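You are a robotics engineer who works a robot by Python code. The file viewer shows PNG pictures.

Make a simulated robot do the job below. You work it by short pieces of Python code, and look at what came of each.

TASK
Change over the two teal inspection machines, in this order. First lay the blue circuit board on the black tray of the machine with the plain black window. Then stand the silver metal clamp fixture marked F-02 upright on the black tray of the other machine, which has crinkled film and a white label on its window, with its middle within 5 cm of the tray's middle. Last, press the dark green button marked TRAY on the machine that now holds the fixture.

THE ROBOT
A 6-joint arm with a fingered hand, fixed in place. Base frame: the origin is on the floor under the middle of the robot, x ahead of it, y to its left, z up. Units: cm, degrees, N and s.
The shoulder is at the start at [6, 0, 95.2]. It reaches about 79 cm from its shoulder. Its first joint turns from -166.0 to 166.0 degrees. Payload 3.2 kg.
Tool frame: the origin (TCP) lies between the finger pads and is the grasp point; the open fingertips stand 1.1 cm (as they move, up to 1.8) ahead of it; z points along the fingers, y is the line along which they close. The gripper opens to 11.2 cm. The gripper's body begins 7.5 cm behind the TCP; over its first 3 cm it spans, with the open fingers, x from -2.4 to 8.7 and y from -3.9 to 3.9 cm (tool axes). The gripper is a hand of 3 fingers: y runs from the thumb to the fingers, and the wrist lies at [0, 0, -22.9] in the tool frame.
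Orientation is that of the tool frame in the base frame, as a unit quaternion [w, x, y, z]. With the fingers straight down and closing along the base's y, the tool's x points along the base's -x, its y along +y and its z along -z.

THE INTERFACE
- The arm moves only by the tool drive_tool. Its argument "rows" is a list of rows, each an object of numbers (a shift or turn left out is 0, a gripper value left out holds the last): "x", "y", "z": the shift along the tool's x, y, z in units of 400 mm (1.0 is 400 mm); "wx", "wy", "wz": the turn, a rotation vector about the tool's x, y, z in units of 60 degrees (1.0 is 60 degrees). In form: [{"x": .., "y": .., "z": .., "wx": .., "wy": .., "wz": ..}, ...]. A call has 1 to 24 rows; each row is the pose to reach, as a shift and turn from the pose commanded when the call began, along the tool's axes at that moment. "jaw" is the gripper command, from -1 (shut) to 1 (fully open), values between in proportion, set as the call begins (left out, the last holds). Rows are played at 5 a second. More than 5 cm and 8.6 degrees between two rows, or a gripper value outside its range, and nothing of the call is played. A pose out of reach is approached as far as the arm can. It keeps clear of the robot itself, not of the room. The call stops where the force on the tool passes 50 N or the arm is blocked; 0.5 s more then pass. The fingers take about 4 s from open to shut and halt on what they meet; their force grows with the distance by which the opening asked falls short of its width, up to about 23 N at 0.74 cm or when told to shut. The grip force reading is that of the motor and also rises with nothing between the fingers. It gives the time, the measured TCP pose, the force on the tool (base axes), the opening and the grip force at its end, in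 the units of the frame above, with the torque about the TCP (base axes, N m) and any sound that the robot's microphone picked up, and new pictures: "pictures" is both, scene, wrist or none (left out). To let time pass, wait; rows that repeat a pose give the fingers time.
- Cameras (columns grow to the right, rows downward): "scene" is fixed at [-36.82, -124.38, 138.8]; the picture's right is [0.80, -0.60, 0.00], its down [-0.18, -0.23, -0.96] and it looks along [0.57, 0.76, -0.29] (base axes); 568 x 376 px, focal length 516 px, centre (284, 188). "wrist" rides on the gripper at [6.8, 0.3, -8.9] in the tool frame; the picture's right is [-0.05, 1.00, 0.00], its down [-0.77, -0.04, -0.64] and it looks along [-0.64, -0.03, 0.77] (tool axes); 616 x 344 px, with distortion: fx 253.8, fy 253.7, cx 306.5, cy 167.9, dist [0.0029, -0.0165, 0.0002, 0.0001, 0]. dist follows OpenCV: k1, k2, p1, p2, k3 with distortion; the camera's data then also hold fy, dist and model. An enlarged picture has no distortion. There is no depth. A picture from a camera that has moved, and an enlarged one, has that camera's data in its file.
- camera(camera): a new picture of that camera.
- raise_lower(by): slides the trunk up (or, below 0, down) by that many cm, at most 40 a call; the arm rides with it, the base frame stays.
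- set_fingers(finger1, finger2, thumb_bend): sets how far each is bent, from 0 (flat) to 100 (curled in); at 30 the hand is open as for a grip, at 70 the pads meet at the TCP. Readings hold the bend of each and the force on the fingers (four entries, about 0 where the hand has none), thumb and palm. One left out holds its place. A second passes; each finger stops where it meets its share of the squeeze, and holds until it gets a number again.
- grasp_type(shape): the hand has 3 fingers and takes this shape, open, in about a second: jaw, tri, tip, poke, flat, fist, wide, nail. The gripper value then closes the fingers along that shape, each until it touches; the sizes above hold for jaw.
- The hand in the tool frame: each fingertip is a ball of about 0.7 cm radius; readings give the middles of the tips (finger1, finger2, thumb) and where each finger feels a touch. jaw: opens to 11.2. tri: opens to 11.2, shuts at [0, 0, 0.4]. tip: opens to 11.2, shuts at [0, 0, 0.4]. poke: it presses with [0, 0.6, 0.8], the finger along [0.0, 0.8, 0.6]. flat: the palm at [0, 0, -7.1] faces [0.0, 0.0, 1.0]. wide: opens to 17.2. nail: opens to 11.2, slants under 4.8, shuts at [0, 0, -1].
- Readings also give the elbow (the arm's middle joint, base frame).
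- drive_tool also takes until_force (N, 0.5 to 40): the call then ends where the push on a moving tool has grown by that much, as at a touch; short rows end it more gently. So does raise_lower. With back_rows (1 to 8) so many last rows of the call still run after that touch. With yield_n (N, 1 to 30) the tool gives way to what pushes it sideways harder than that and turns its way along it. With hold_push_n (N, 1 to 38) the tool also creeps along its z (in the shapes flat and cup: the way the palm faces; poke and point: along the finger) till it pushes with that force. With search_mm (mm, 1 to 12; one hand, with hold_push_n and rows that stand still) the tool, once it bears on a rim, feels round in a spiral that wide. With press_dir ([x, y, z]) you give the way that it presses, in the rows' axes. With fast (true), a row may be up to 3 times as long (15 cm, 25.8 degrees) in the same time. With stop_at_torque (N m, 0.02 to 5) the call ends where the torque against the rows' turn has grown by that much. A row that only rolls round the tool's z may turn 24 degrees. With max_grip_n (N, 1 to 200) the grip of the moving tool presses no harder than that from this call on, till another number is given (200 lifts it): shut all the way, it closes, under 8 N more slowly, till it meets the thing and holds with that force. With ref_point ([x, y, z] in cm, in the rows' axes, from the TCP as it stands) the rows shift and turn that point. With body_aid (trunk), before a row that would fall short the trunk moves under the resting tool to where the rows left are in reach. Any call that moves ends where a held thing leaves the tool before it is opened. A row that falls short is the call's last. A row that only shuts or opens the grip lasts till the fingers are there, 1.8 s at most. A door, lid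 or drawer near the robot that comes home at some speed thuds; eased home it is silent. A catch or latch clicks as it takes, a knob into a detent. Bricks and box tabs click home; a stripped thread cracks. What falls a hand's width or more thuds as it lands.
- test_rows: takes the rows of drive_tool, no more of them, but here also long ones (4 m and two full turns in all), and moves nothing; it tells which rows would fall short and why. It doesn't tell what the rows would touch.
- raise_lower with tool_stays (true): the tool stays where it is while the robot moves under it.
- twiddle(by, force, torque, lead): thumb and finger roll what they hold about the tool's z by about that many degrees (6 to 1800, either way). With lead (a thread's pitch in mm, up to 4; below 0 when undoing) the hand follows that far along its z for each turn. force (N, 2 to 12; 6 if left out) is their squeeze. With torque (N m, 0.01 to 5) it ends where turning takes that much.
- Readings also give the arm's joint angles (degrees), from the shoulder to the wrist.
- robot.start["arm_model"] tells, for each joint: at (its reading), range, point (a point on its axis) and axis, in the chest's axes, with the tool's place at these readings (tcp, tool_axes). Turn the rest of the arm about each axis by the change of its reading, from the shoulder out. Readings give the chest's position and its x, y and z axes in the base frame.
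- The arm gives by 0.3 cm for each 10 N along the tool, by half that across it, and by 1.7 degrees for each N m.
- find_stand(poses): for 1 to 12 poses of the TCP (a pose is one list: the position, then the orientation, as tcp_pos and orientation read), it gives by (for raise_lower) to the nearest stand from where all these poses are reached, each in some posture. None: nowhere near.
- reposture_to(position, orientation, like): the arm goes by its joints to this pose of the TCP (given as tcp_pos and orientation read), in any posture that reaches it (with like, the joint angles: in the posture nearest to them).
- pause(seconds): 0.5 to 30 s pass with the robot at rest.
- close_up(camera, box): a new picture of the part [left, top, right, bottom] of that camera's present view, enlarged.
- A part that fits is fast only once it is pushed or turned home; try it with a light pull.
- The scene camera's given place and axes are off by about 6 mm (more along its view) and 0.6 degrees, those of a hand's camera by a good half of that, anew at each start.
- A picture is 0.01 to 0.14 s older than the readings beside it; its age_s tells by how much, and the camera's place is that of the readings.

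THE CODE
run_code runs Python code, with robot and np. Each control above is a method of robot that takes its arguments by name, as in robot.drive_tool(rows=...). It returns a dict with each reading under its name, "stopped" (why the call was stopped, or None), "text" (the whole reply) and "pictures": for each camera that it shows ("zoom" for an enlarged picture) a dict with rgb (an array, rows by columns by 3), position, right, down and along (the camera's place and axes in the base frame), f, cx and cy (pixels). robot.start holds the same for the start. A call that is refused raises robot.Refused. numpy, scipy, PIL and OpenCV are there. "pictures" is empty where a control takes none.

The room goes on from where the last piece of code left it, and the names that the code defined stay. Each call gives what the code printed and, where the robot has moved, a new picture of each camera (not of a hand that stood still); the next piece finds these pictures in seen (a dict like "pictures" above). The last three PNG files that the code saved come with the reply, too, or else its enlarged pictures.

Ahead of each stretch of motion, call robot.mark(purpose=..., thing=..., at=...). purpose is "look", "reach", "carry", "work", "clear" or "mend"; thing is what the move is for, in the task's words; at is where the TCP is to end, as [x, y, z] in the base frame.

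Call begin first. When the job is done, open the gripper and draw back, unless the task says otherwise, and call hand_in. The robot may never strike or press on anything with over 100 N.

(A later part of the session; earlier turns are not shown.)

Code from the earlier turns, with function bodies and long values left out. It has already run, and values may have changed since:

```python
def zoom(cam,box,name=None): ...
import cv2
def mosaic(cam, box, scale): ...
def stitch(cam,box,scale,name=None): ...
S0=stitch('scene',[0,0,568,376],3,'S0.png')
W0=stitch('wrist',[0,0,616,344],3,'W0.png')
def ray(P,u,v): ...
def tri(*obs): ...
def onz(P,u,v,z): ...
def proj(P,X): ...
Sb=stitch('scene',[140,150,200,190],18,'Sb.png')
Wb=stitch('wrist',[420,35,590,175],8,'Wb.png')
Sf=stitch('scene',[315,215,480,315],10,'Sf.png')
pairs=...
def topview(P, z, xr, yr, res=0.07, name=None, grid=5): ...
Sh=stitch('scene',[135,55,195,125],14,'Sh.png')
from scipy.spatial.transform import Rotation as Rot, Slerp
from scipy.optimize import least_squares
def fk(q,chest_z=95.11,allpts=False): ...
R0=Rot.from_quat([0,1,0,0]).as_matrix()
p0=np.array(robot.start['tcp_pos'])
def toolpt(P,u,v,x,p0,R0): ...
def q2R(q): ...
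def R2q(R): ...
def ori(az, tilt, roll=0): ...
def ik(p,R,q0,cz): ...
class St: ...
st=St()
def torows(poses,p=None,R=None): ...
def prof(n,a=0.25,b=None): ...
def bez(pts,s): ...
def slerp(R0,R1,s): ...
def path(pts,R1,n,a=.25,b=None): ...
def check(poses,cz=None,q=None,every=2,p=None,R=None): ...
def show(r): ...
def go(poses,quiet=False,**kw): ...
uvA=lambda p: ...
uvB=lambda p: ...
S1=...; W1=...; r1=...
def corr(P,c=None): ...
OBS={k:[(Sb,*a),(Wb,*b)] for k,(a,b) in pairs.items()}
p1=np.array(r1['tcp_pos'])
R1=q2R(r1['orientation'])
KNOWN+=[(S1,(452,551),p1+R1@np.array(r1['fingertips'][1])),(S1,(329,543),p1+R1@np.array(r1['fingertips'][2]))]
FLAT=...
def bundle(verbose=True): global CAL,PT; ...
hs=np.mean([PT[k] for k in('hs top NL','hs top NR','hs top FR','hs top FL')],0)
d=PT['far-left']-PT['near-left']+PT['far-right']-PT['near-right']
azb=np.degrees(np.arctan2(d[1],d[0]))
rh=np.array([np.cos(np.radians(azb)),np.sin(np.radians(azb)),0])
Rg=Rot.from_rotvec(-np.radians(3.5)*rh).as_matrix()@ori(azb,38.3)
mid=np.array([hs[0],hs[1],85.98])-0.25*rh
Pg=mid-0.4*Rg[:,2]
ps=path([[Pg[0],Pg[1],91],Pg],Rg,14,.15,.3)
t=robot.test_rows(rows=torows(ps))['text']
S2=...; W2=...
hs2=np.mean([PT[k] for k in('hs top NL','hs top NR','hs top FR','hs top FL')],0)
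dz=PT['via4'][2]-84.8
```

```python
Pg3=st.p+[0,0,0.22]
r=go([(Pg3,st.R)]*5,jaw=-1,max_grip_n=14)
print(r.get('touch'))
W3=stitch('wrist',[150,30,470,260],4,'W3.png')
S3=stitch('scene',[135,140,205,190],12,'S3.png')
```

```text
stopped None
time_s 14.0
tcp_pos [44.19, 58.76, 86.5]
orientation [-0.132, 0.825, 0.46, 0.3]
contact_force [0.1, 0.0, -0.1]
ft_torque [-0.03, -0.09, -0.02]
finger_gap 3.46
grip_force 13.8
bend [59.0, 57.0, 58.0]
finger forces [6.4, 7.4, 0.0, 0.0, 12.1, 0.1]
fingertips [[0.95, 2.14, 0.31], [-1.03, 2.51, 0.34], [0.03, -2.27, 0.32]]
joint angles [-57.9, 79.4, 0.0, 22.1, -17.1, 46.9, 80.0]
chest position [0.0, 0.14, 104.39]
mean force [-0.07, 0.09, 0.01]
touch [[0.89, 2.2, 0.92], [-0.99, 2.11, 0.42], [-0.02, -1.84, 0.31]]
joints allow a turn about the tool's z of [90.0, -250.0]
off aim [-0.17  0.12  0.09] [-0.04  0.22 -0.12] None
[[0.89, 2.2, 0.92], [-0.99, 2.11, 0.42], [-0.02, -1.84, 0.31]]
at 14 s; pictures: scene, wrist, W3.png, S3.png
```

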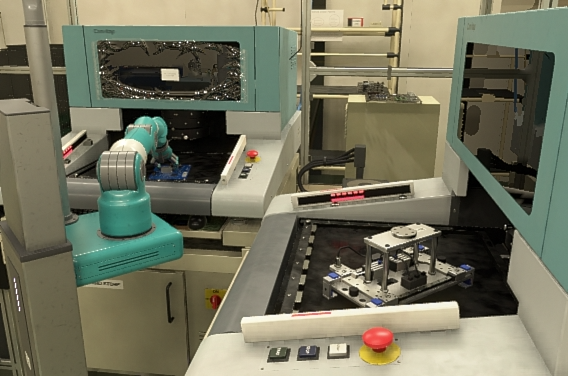

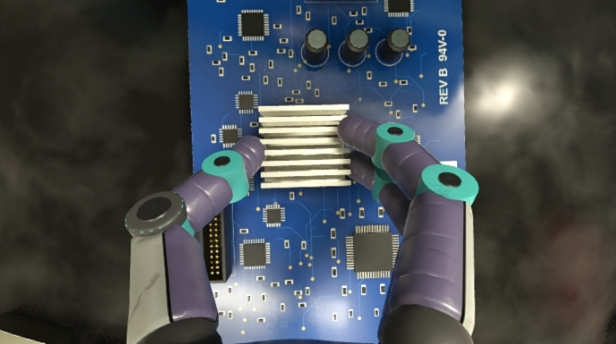

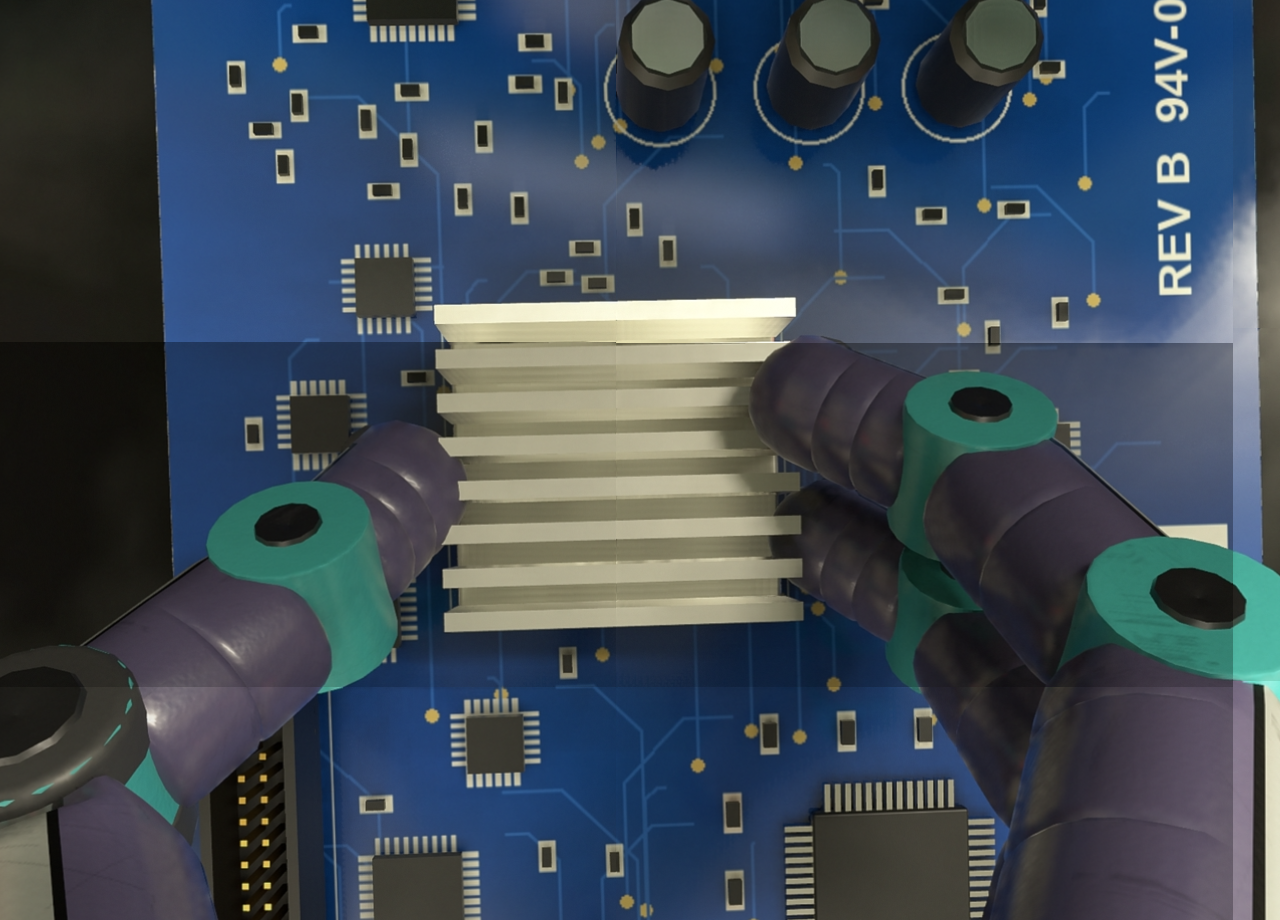

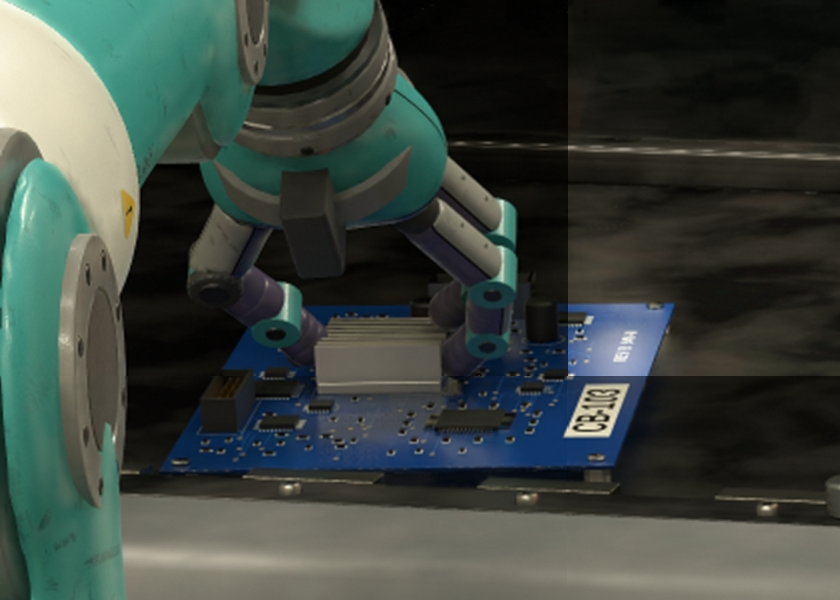

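```python
rG=r
cS0,cSf,cW0,cW1,cS1=corr(S0),corr(Sf),corr(W0),corr(W1),corr(S1)
print('B rail screws',[uvB(onz(cSf,u,v,85.16)) for u,v in[(139,68),(337,78),(538,89),(740,99),(1359,132),(1570,144)]])
print('B front screws',[uvB(onz(cS0,u,v,85.56)) for u,v in[(920,680),(911,712),(902,748),(892,788),(880,833),(867,884)]])
print('B TRAY',uvB(onz(cS0,836,1055,88.71)),'START',uvB(onz(cS0,1014,1046,90.25)),'knob',uvB(onz(cS0,924,663,86.28)))
print('A',{k:uvA(PT[k]) for k in('TRAY','START','knob','rs1','rs5','fs2','fs3','hood1','curt')})
for z in(83,83.3,83.6):
    print(z,[onz(cSf,u,v,z) for u,v in[(77,808),(134,844),(224,812),(1509,737),(1577,707),(1433,700)]])
# feet of the board: stand-off bottom
print('curtain A top back',tri((cS1,852,452),(cW0,1235,775)))
print('curtain B',tri((cS0,876,583),(cW0,215,520)),tri((cS0,1240,543),(cW0,22,872)))
topview(cS0,83.3,(-5,90),(-95,5),0.08,'tB.png');
```

```text
B rail screws [array([55.76, 26.53, 85.16]), array([61.47, 26.57, 85.16]), array([67.2 , 26.53, 85.16]), array([72.91, 26.59, 85.16]), array([90.04, 26.56, 85.16]), array([95.75, 26.49, 85.16])]
B front screws [array([49.84, 20.72, 85.56]), array([49.79, 12.88, 85.56]), array([49.83,  4.98, 85.56]), array([49.88, -2.85, 85.56]), array([ 49.87, -10.67,  85.56]), array([ 49.9 , -18.45,  85.56])]
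B TRAY [ 51.35 -42.96  88.71] START [ 60.86 -43.02  90.25] knob [49.96 23.34 86.28]
A {'TRAY': array([ 59.98, -23.12,  88.71]), 'START': array([ 68.87, -23.21,  90.24]), 'knob': array([59.05, -9.67, 86.25]), 'rs1': array([ 59.08, -12.86,  85.1 ]), 'rs5': array([ 81.04, -12.76,  85.1 ]), 'fs2': array([58.8 ,  7.86, 85.55]), 'fs3': array([58.76, 15.34, 85.55]), 'hood1': array([97.37, -8.27, 95.93]), 'curt': array([ 51.29, -18.3 ,  88.95])}
83 [array([ 30.68, -49.45,  83.  ]), array([ 30.63, -51.36,  83.  ]), array([ 33.13, -51.49,  83.  ]), array([ 58.62, -66.24,  83.  ]), array([ 61.11, -66.33,  83.  ]), array([ 58.76, -64.16,  83.  ])]
83.3 [array([ 30.32, -49.85,  83.3 ]), array([ 30.26, -51.76,  83.3 ]), array([ 32.76, -51.89,  83.3 ]), array([ 58.11, -66.56,  83.3 ]), array([ 60.58, -66.64,  83.3 ]), array([ 58.25, -64.49,  83.3 ])]
83.6 [array([ 29.95, -50.25,  83.6 ]), array([ 29.9 , -52.15,  83.6 ]), array([ 32.38, -52.28,  83.6 ]), array([ 57.59, -66.87,  83.6 ]), array([ 60.05, -66.95,  83.6 ]), array([ 57.73, -64.81,  83.6 ])]
curtain A top back (array([69.38, 44.2 , 97.6 ]), [1.35, 1.35])
curtain B (array([ 50.  , -12.86,  92.41]), [0.8, 0.8]) (array([ 74.23, -37.07,  98.76]), [0.17, 0.17])
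at 14 s; pictures: tB.png
```

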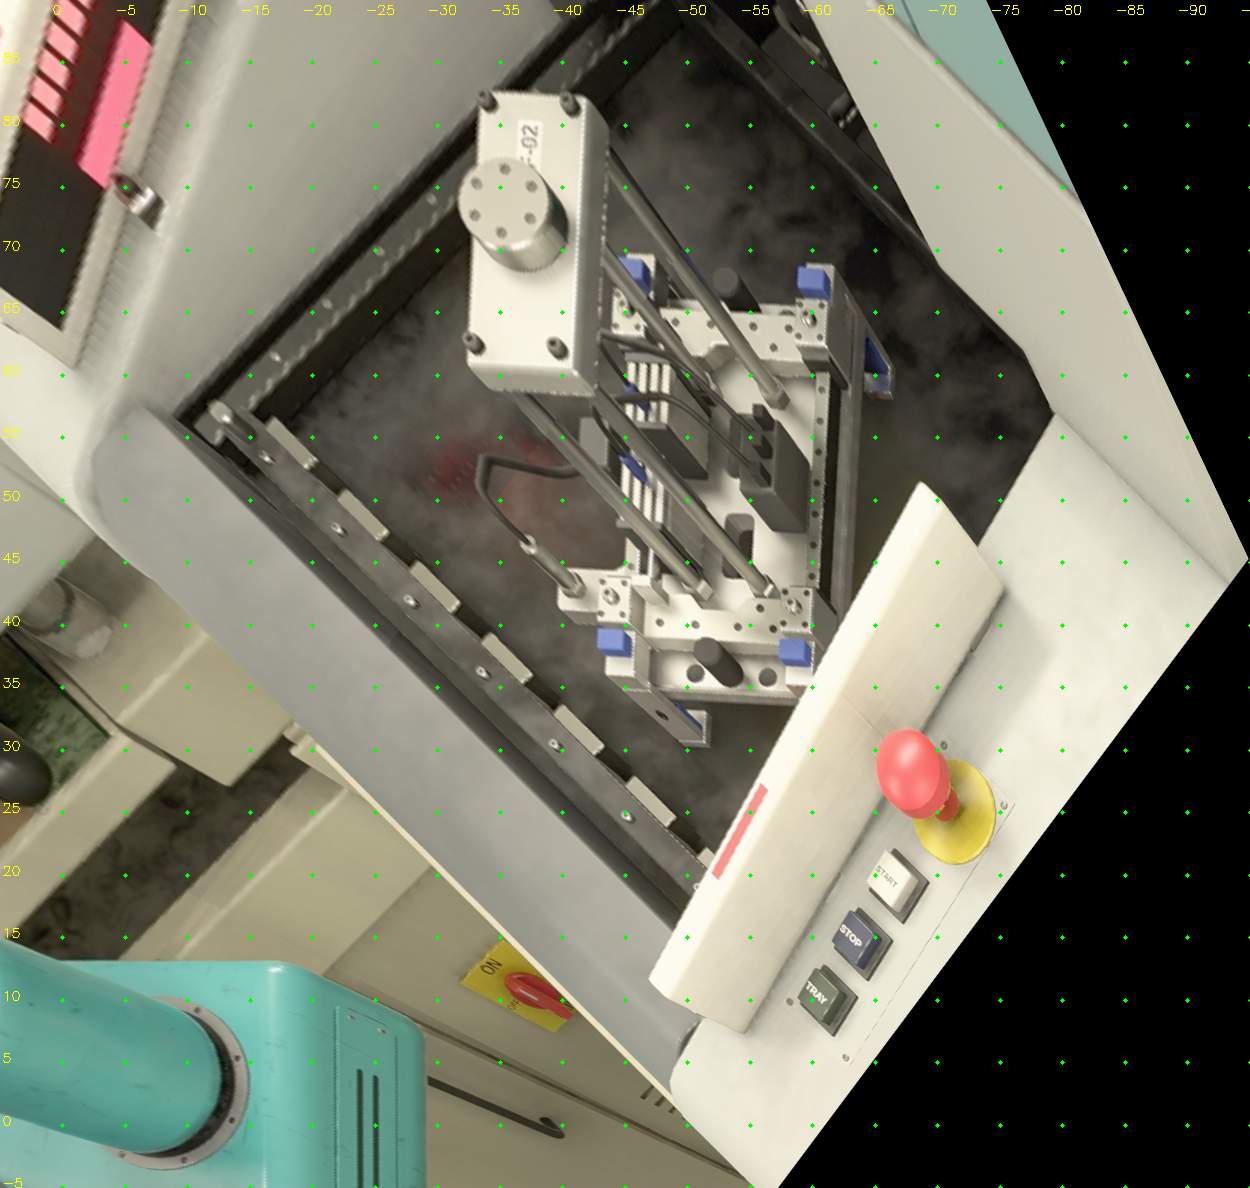

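```python
OBS['Bknob']=[(W0,57,470),(S0,924,663)]
OBS['Bfs0']=[(W0,16,437),(S0,920,680)]
for i,(a,b) in enumerate(zip([(122,540),(107,585),(93,626),(79,663)],[(139,68),(337,78),(538,89),(740,99)])): OBS['Brs%d'%(i+2)]=[(W0,*a),(Sf,*b)]
FLAT.append(['Brs2','Brs3','Brs4','Brs5'])
bundle(False)
print({k:uvB(PT[k]) for k in PT if k[0]=='B'})
print({k:uvA(PT[k]) for k in('TRAY','START','knob','rs1','rs5','fs2','fs3','hood1','curt','via4')})
cS0,cSf,cW0,cW1,cS1,cWb=corr(S0),corr(Sf),corr(W0),corr(W1),corr(S1),corr(Wb)
# tray A height by matching its texture in two wrist views
def patch(P,z,xr,yr):
    im=topview(P,z,xr,yr,0.1,grid=1000).astype(np.float32).mean(2)
    return cv2.GaussianBlur(im,(0,0),2)-cv2.GaussianBlur(im,(0,0),10)
for z in np.arange(82.4,84.5,0.2):
    o=[]
    for xr,yr in(((31,37),(60,66)),((50,55),(40,44)),((34,42),(66,71))):
        a,b=patch(cW0,z,xr,yr),patch(cW1,z,xr,yr);o.append(np.corrcoef(a.ravel(),b.ravel())[0,1])
    print(round(z,1),np.array(o))
topview(cS0,85.4,(-5,90),(-95,5),0.08,'tB.png');
```

```text
cal [-0.08  0.08 -0.22 -0.24  0.25 -0.23  0.26  0.09  0.03  0.02 -0.1  -0.51] rms 0.4274523040696781 2.3063759663126753
{'Bknob': array([50.46, 17.48, 88.56]), 'Bfs0': array([50.34, 15.07, 87.82]), 'Brs2': array([56.03, 20.7 , 87.48]), 'Brs3': array([61.49, 20.71, 87.48]), 'Brs4': array([67.  , 20.71, 87.48]), 'Brs5': array([72.47, 20.65, 87.48])}
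{'TRAY': array([ 59.95, -23.11,  88.71]), 'START': array([ 68.84, -23.21,  90.23]), 'knob': array([59.06, -9.65, 86.21]), 'rs1': array([ 59.08, -12.84,  85.07]), 'rs5': array([ 81.05, -12.78,  85.07]), 'fs2': array([58.83,  7.88, 85.5 ]), 'fs3': array([58.81, 15.37, 85.5 ]), 'hood1': array([97.27, -8.29, 95.95]), 'curt': array([ 51.27, -18.28,  88.94]), 'via4': array([77.54, 15.23, 84.74])}
82.4 [ 0.07 -0.    0.27]
82.6 [ 0.17 -0.01  0.34]
82.8 [ 0.26 -0.    0.4 ]
83.0 [0.33 0.01 0.46]
83.2 [ 0.35 -0.01  0.52]
83.4 [ 0.33 -0.04  0.56]
83.6 [ 0.27 -0.07  0.58]
83.8 [ 0.21 -0.12  0.57]
84.0 [ 0.15 -0.18  0.54]
84.2 [ 0.11 -0.24  0.49]
84.4 [ 0.09 -0.25  0.43]
at 14 s; pictures: tB.png
```

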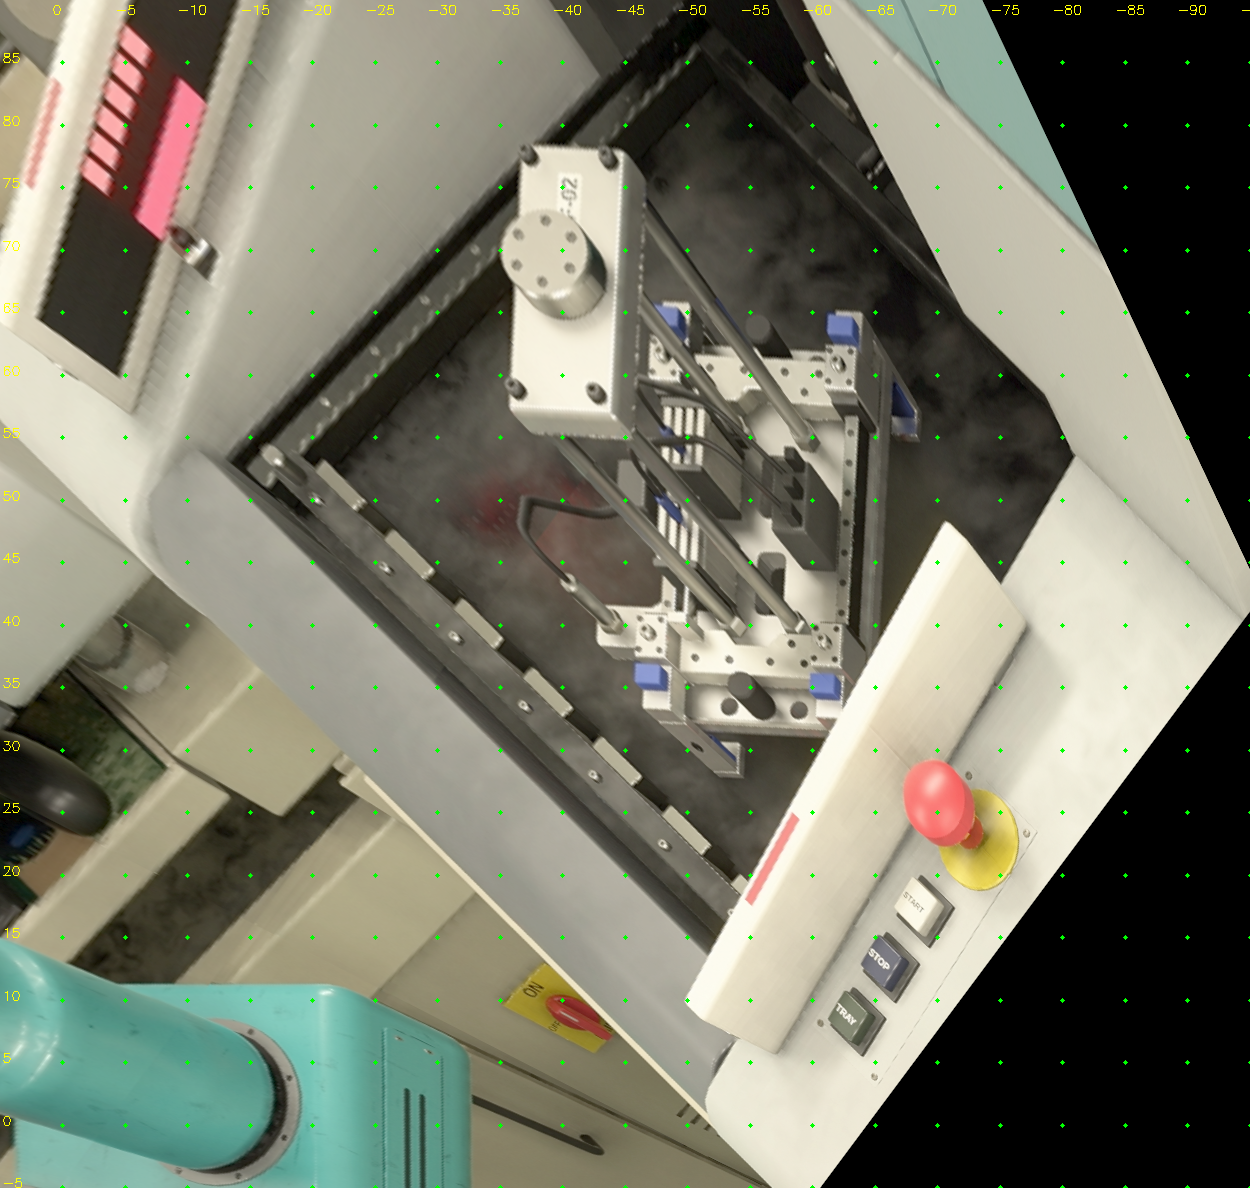

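```python
pG=np.array(rG['tcp_pos']);RG=q2R(rG['orientation'])
bc=np.mean([PT[k] for k in('far-left','far-right','near-right','near-left')],0)
fromB=lambda u,v,z:np.array([(u+v)/2**.5,(v-u)/2**.5,z])
fromA=lambda u,v,z:np.array([(u-v)/2**.5,(v+u)/2**.5,z])
Rz=lambda a:Rot.from_euler('z',a,degrees=True).as_matrix()
dA=-45-azb
Pplace=fromB(65.8,9.8,bc[2]+2.35)+Rz(dA)@(pG-bc);print(Pplace)
robot.mark(purpose='carry',thing='blue circuit board',at=[float(v) for v in Pplace])
st.p=pG.copy()
ps=path([st.p+[0,0,3],st.p+[0,0,5]-0.6*rh],st.R,6,.4,.25)
r=go(ps);print(r.get('touch'))
W4=stitch('wrist',[150,0,490,344],3,'W4.png');r4=r
S4=stitch('scene',[130,125,210,190],12,'S4.png')
```

```text
[ 54.6  -38.38  88.85]
stopped None
time_s 15.5
tcp_pos [44.06, 58.19, 91.41]
orientation [-0.132, 0.826, 0.459, 0.3]
contact_force [0.2, -0.6, -2.0]
ft_torque [-0.01, 0.0, 0.01]
finger_gap 3.41
grip_force 13.7
bend [59.0, 57.0, 58.0]
finger forces [5.4, 7.3, 0.0, 0.0, 12.4, 0.0]
fingertips [[1.06, 2.15, 0.41], [-1.0, 2.63, 0.39], [0.03, -2.27, 0.32]]
joint angles [-57.8, 71.0, 0.0, 29.2, -17.1, 48.5, 79.2]
chest position [0.01, 0.15, 104.39]
touch [[0.78, 2.17, 1.14], [-0.87, 2.11, 0.5], [-0.01, -1.83, 0.23]]
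joints allow a turn about the tool's z of [90.0, -250.0]
off aim [ 0.19 -0.07 -0.09] [-0.02  0.27 -0.27] None
[[0.78, 2.17, 1.14], [-0.87, 2.11, 0.5], [-0.01, -1.83, 0.23]]
at 16 s; pictures: scene, wrist, W4.png, S4.png
```

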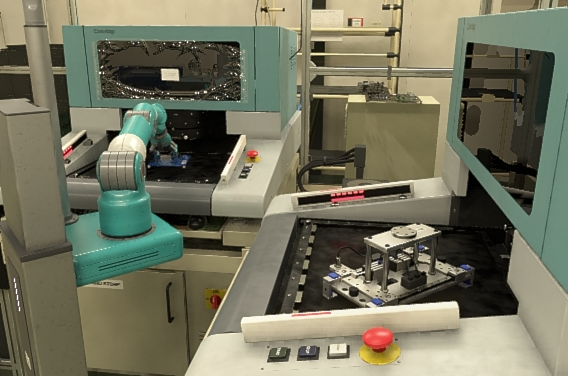

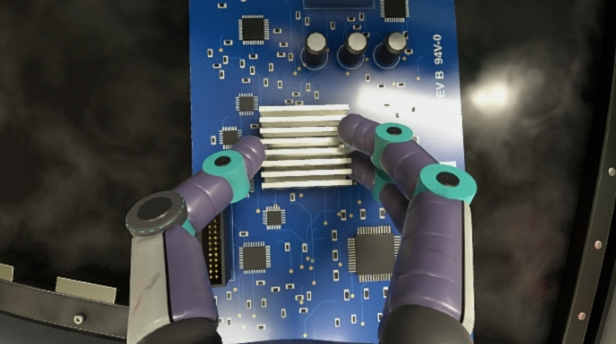

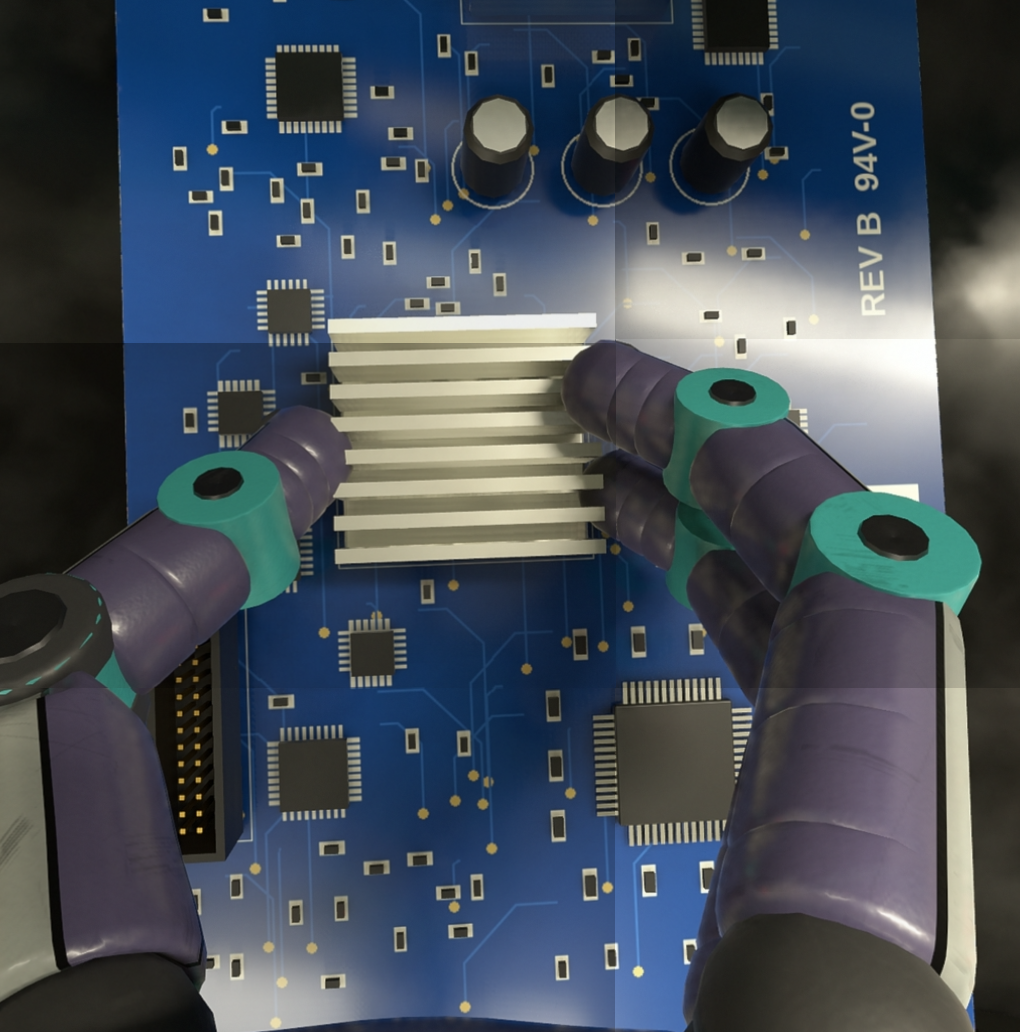

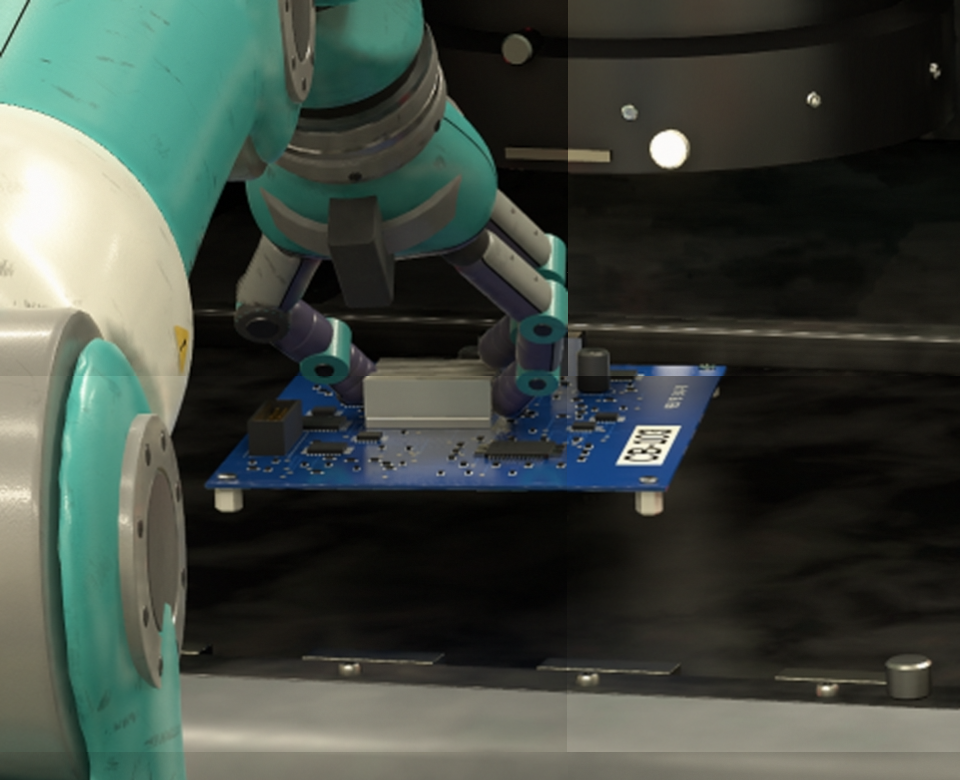

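```python
from scipy.interpolate import BSpline
W4['cam']='w';S4['cam']='s'
def pnp(obs,c0,x0=np.zeros(6)):
    # obs: (picture, uv, model point); returns turn and shift about c0
    def f(x):
        R=Rot.from_rotvec(np.radians(x[3:])).as_matrix();res=[]
        for P,uv,X in obs:
            Y=c0+x[:3]+R@(np.array(X)-c0);res+=list((proj(P,Y)-uv)/P['f']*np.linalg.norm(Y-P['position'])*(1 if P['cam']=='w' else .3))
        return res
    s=least_squares(f,x0);return s.x,np.abs(s.fun).max()
cW4,cS4,cW2=corr(W4),corr(S4),corr(W2)
zb=PT['via4'][2]
ob=[(cW4,uv,PT[k]) for k,uv in {'hs top NL':(335.5,564),'hs top NR':(605,553),'hs top FR':(595.5,314),'hs top FL':(328.5,319.5),'via4':(212.5,149),'via5':(805,235),'via1':(465,1007),'via2':(276,1022)}.items() if k not in('via1','via2')]
ob+=[(cW4,a,onz(cW1,*b,zb)) for a,b in[((465,1007),(908.5,673.5)),((276,1022),(798.5,677)),((638,971),(1013,657))]]
ob+=[(cS4,uv,PT[k]) for k,uv in {'near-left':(205,485),'near-right':(667,489),'far-right':(726,366)}.items()]
x,e=pnp(ob,bc);print(x,e)
Rb=Rot.from_rotvec(np.radians(x[3:])).as_matrix();p4=np.array(r4['tcp_pos']);R4=q2R(r4['orientation'])
corn_t=np.array([R4.T@(bc+x[:3]+Rb@(PT[k]-bc-[0,0,1.0])-p4) for k in('far-left','far-right','near-right','near-left')])
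Rp=Rz(dA)@Rb.T@R4
Pplace=fromB(65.8,9.8,zb-1.0+2.35)-Rp@corn_t.mean(0);print(Pplace,[uvB(Pplace+Rp@c) for c in corn_t])
def spline(ctrl,k=3):
    ctrl=np.array(ctrl,float);n=len(ctrl);k=min(k,n-1)
    b=BSpline(np.r_[[0]*k,np.linspace(0,1,n-k+1),[1]*k],ctrl,k);X=b(np.linspace(0,1,2000))
    L=np.r_[0,np.cumsum(np.linalg.norm(np.diff(X[:,:3],axis=0),axis=1))]
    return (lambda s:np.array([np.interp(s*L[-1],L,X[:,i]) for i in range(X.shape[1])])),L[-1]
def hmap(p):
    h=0
    for f,u0,v0,dz in((uvA,58.8,15.4,0),(uvB,50.3,-7.5,2.35)):
        u,v,_=f(p);u-=u0;v=abs(v-v0)
        if u<-17 or v>54: continue
        if u>37.5: h=max(h,200 if v>23 or p[2]>105 else 86+dz)
        elif v<27: h=max(h,(86.5 if u<3.2 else 83.8)+dz)
        elif v<30: h=max(h,86.5+dz)
        elif 32<v<43 and -8.5<u<30: h=max(h,90.3+dz+(u+7.5)*.175)
        else: h=max(h,86.8+dz+max(u+7.5,0)*.175)
    return h
def clear(poses,pts):
    return np.array([min((P+R@c)[2]-hmap(P+R@c) for c in pts) for P,R in poses]).round(1)
edge=[corn_t[i]*(1-s)+corn_t[(i+1)%4]*s for i in range(4) for s in np.arange(0,1,.1)]
Ph=Pplace+[0,0,7.5]
sp,L=spline([st.p,[43.5,55,99],[49,38,102],[60,5,103],[58,-22,105],[55,-36.5,105],Ph]);print(L)
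azof=lambda p:np.degrees(np.arctan2(p[1],p[0]-6))
ps=[]
for s in prof(24,.3,.35):
    P=sp(s);ps.append((P,slerp(st.R,Rp,np.clip((azof(P)-azof(st.p))/(azof(Ph)-azof(st.p)),0,1))))
check(ps);print(clear(ps,edge));print(robot.test_rows(rows=torows(ps))['text'])
```

```text
[-0.29 -0.51  4.95 -1.79  3.06  0.19] 0.05432743631205067
[ 54.48 -38.42  88.77] [array([75.72, 16.79, 86.09]), array([75.79,  2.83, 86.09]), array([55.85,  2.82, 86.09]), array([55.84, 16.77, 86.09])]
106.61524019314918
0 [43.8 58.1 91.9] [-58.  69.  32. -17.  47.  80.] err 0.00 wrist [ 35.2  46.7 109.9]
2 [43.9 56.1 94.9] [-57.  60.  44. -17.  43.  82.] err 0.00 wrist [ 35.1  44.9 112.9]
4 [45.3 50.1 98.9] [-53.  46.  63. -17.  37.  85.] err 0.00 wrist [ 35.6  39.7 116.8]
6 [ 48.4  39.9 101.1] [-45.  33.  83. -19.  30.  92.] err 0.00 wrist [ 37.1  31.2 119. ]
8 [ 52.5  27.4 102.1] [-33.  25.  95. -23.  26.  99.] err 0.00 wrist [ 39.2  21.7 119.9]
10 [ 56.1  14.8 102.8] [-20.  21. 100. -27.  25. 105.] err 0.00 wrist [ 41.7  12.8 120.4]
12 [ 58.3   1.8 103.4] [ -6.  21.  99. -30.  27. 108.] err 0.00 wrist [ 43.8   3.9 120.9]
14 [ 58.6 -11.3 104.2] [  8.  22.  95. -31.  29. 108.] err 0.00 wrist [ 44.9  -5.4 121.6]
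16 [ 57.2 -23.6 104.7] [ 20.  27.  86. -31.  33. 106.] err 0.00 wrist [ 45.2 -14.6 122. ]
18 [ 55.7 -32.7 103.6] [ 29.  34.  77. -31.  35. 105.] err 0.00 wrist [ 45.2 -21.9 120.8]
20 [ 54.8 -37.2  99.6] [ 33.  40.  75. -33.  31. 111.] err 0.00 wrist [ 45.  -25.6 116.7]
22 [ 54.5 -38.3  96.6] [ 34.  43.  76. -36.  27. 116.] err 0.00 wrist [ 45.  -26.5 113.8]
23 [ 54.5 -38.4  96.3] [ 34.  44.  76. -37.  26. 117.] err 0.00 wrist [ 45.  -26.6 113.4]
max step cm 6.58 deg 7.78 joint 10.1
[ 3.3  4.5  6.2  8.2  9.9 11.1  7.4  5.2  6.   6.8  8.8 10.6  7.8  6.2
  5.3  5.1  5.1  4.6  6.7 10.2 10.7  8.9  7.8  7.4]
every row is in reach
fingertips at the last pose, as now bent (base frame): [[53.9, -40.7, 96.7], [52.5, -40.0, 95.4], [56.5, -37.0, 95.7]]
at 16 s; pictures: scene, wrist
```

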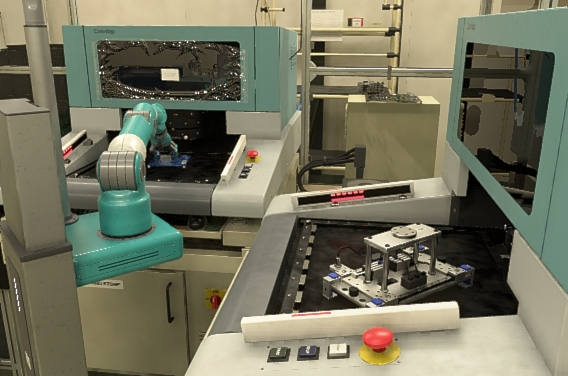

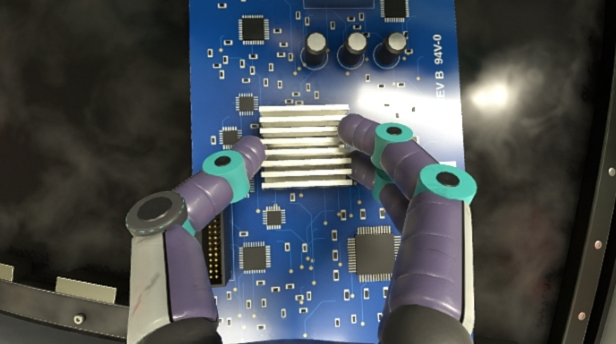

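```python
pS,RS=st.p.copy(),st.R.copy()
def pose(s):
    P=sp(s);return (P,slerp(RS,Rp,np.clip((azof(P)-azof(pS))/(azof(Ph)-azof(pS)),0,1)))
s1=0.86
psA=[pose(s1*s) for s in prof(24,.22,.2)];psB=[pose(s1+(1-s1)*s) for s in prof(8,.25,.4)]
check(psA,every=30)
r=go(psA);print(r.get('touch'))
W5=stitch('wrist',[0,0,616,344],3,'W5.png');W5['cam']='w';r5=r
if not r['stopped'] and r['grip_force']>10:
    r=go(psB);r6=r
    W6=stitch('wrist',[0,0,616,344],3,'W6.png');W6['cam']='w'
    S6=stitch('scene',[270,140,490,320],6,'S6.png');S6['cam']='s'
```

```text
0 [43.8 58.1 91.9] [-58.  69.  32. -17.  47.  80.] err 0.00 wrist [ 35.2  46.7 109.9]
23 [ 56.6 -27.8 104.7] [ 25.  30.  82. -31.  35. 105.] err 0.00 wrist [ 45.2 -17.9 121.9]
max step cm 4.84 deg 5.72 joint 10.1
stopped None
time_s 20.7
tcp_pos [56.75, -27.88, 104.4]
orientation [0.142, 0.898, -0.269, 0.318]
contact_force [0.0, 0.0, -1.3]
ft_torque [0.01, -0.02, 0.0]
finger_gap 3.39
grip_force 13.8
bend [59.0, 57.0, 58.0]
finger forces [5.5, 7.5, 0.0, 0.0, 12.5, 0.0]
fingertips [[1.06, 2.15, 0.41], [-1.0, 2.63, 0.39], [0.03, -2.27, 0.32]]
joint angles [24.7, 30.3, 0.0, 81.0, -29.8, 35.5, 103.8]
chest position [0.02, 0.11, 104.39]
touch [[0.91, 2.21, 1.08], [-0.88, 2.11, 0.4], [-0.01, -1.83, 0.37]]
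joints allow a turn about the tool's z of [60.0, -270.0]
off aim [ 0.17 -0.07 -0.27] [0.41 0.25 0.15] None
[[0.91, 2.21, 1.08], [-0.88, 2.11, 0.4], [-0.01, -1.83, 0.37]]
stopped None
time_s 22.7
tcp_pos [54.68, -38.6, 96.03]
orientation [0.173, 0.868, -0.347, 0.311]
contact_force [-0.2, -0.1, -1.7]
ft_torque [-0.01, 0.0, 0.01]
finger_gap 3.33
grip_force 14.2
bend [59.0, 57.0, 59.0]
finger forces [5.0, 7.8, 0.0, 0.0, 12.2, 0.1]
fingertips [[1.06, 2.15, 0.41], [-1.03, 2.5, 0.32], [0.03, -2.27, 0.32]]
joint angles [34.3, 44.1, 0.0, 75.5, -36.1, 26.4, 116.1]
chest position [0.01, 0.1, 104.39]
touch [[0.88, 2.22, 1.09], [-0.94, 2.12, 0.34], [-0.04, -1.77, 0.37]]
joints allow a turn about the tool's z of [50.0, -290.0]
off aim [ 0.2  -0.18 -0.24] [-0.08 -0.11  0.26] None
at 23 s; pictures: scene, wrist, W5.png, W6.png, S6.png
```

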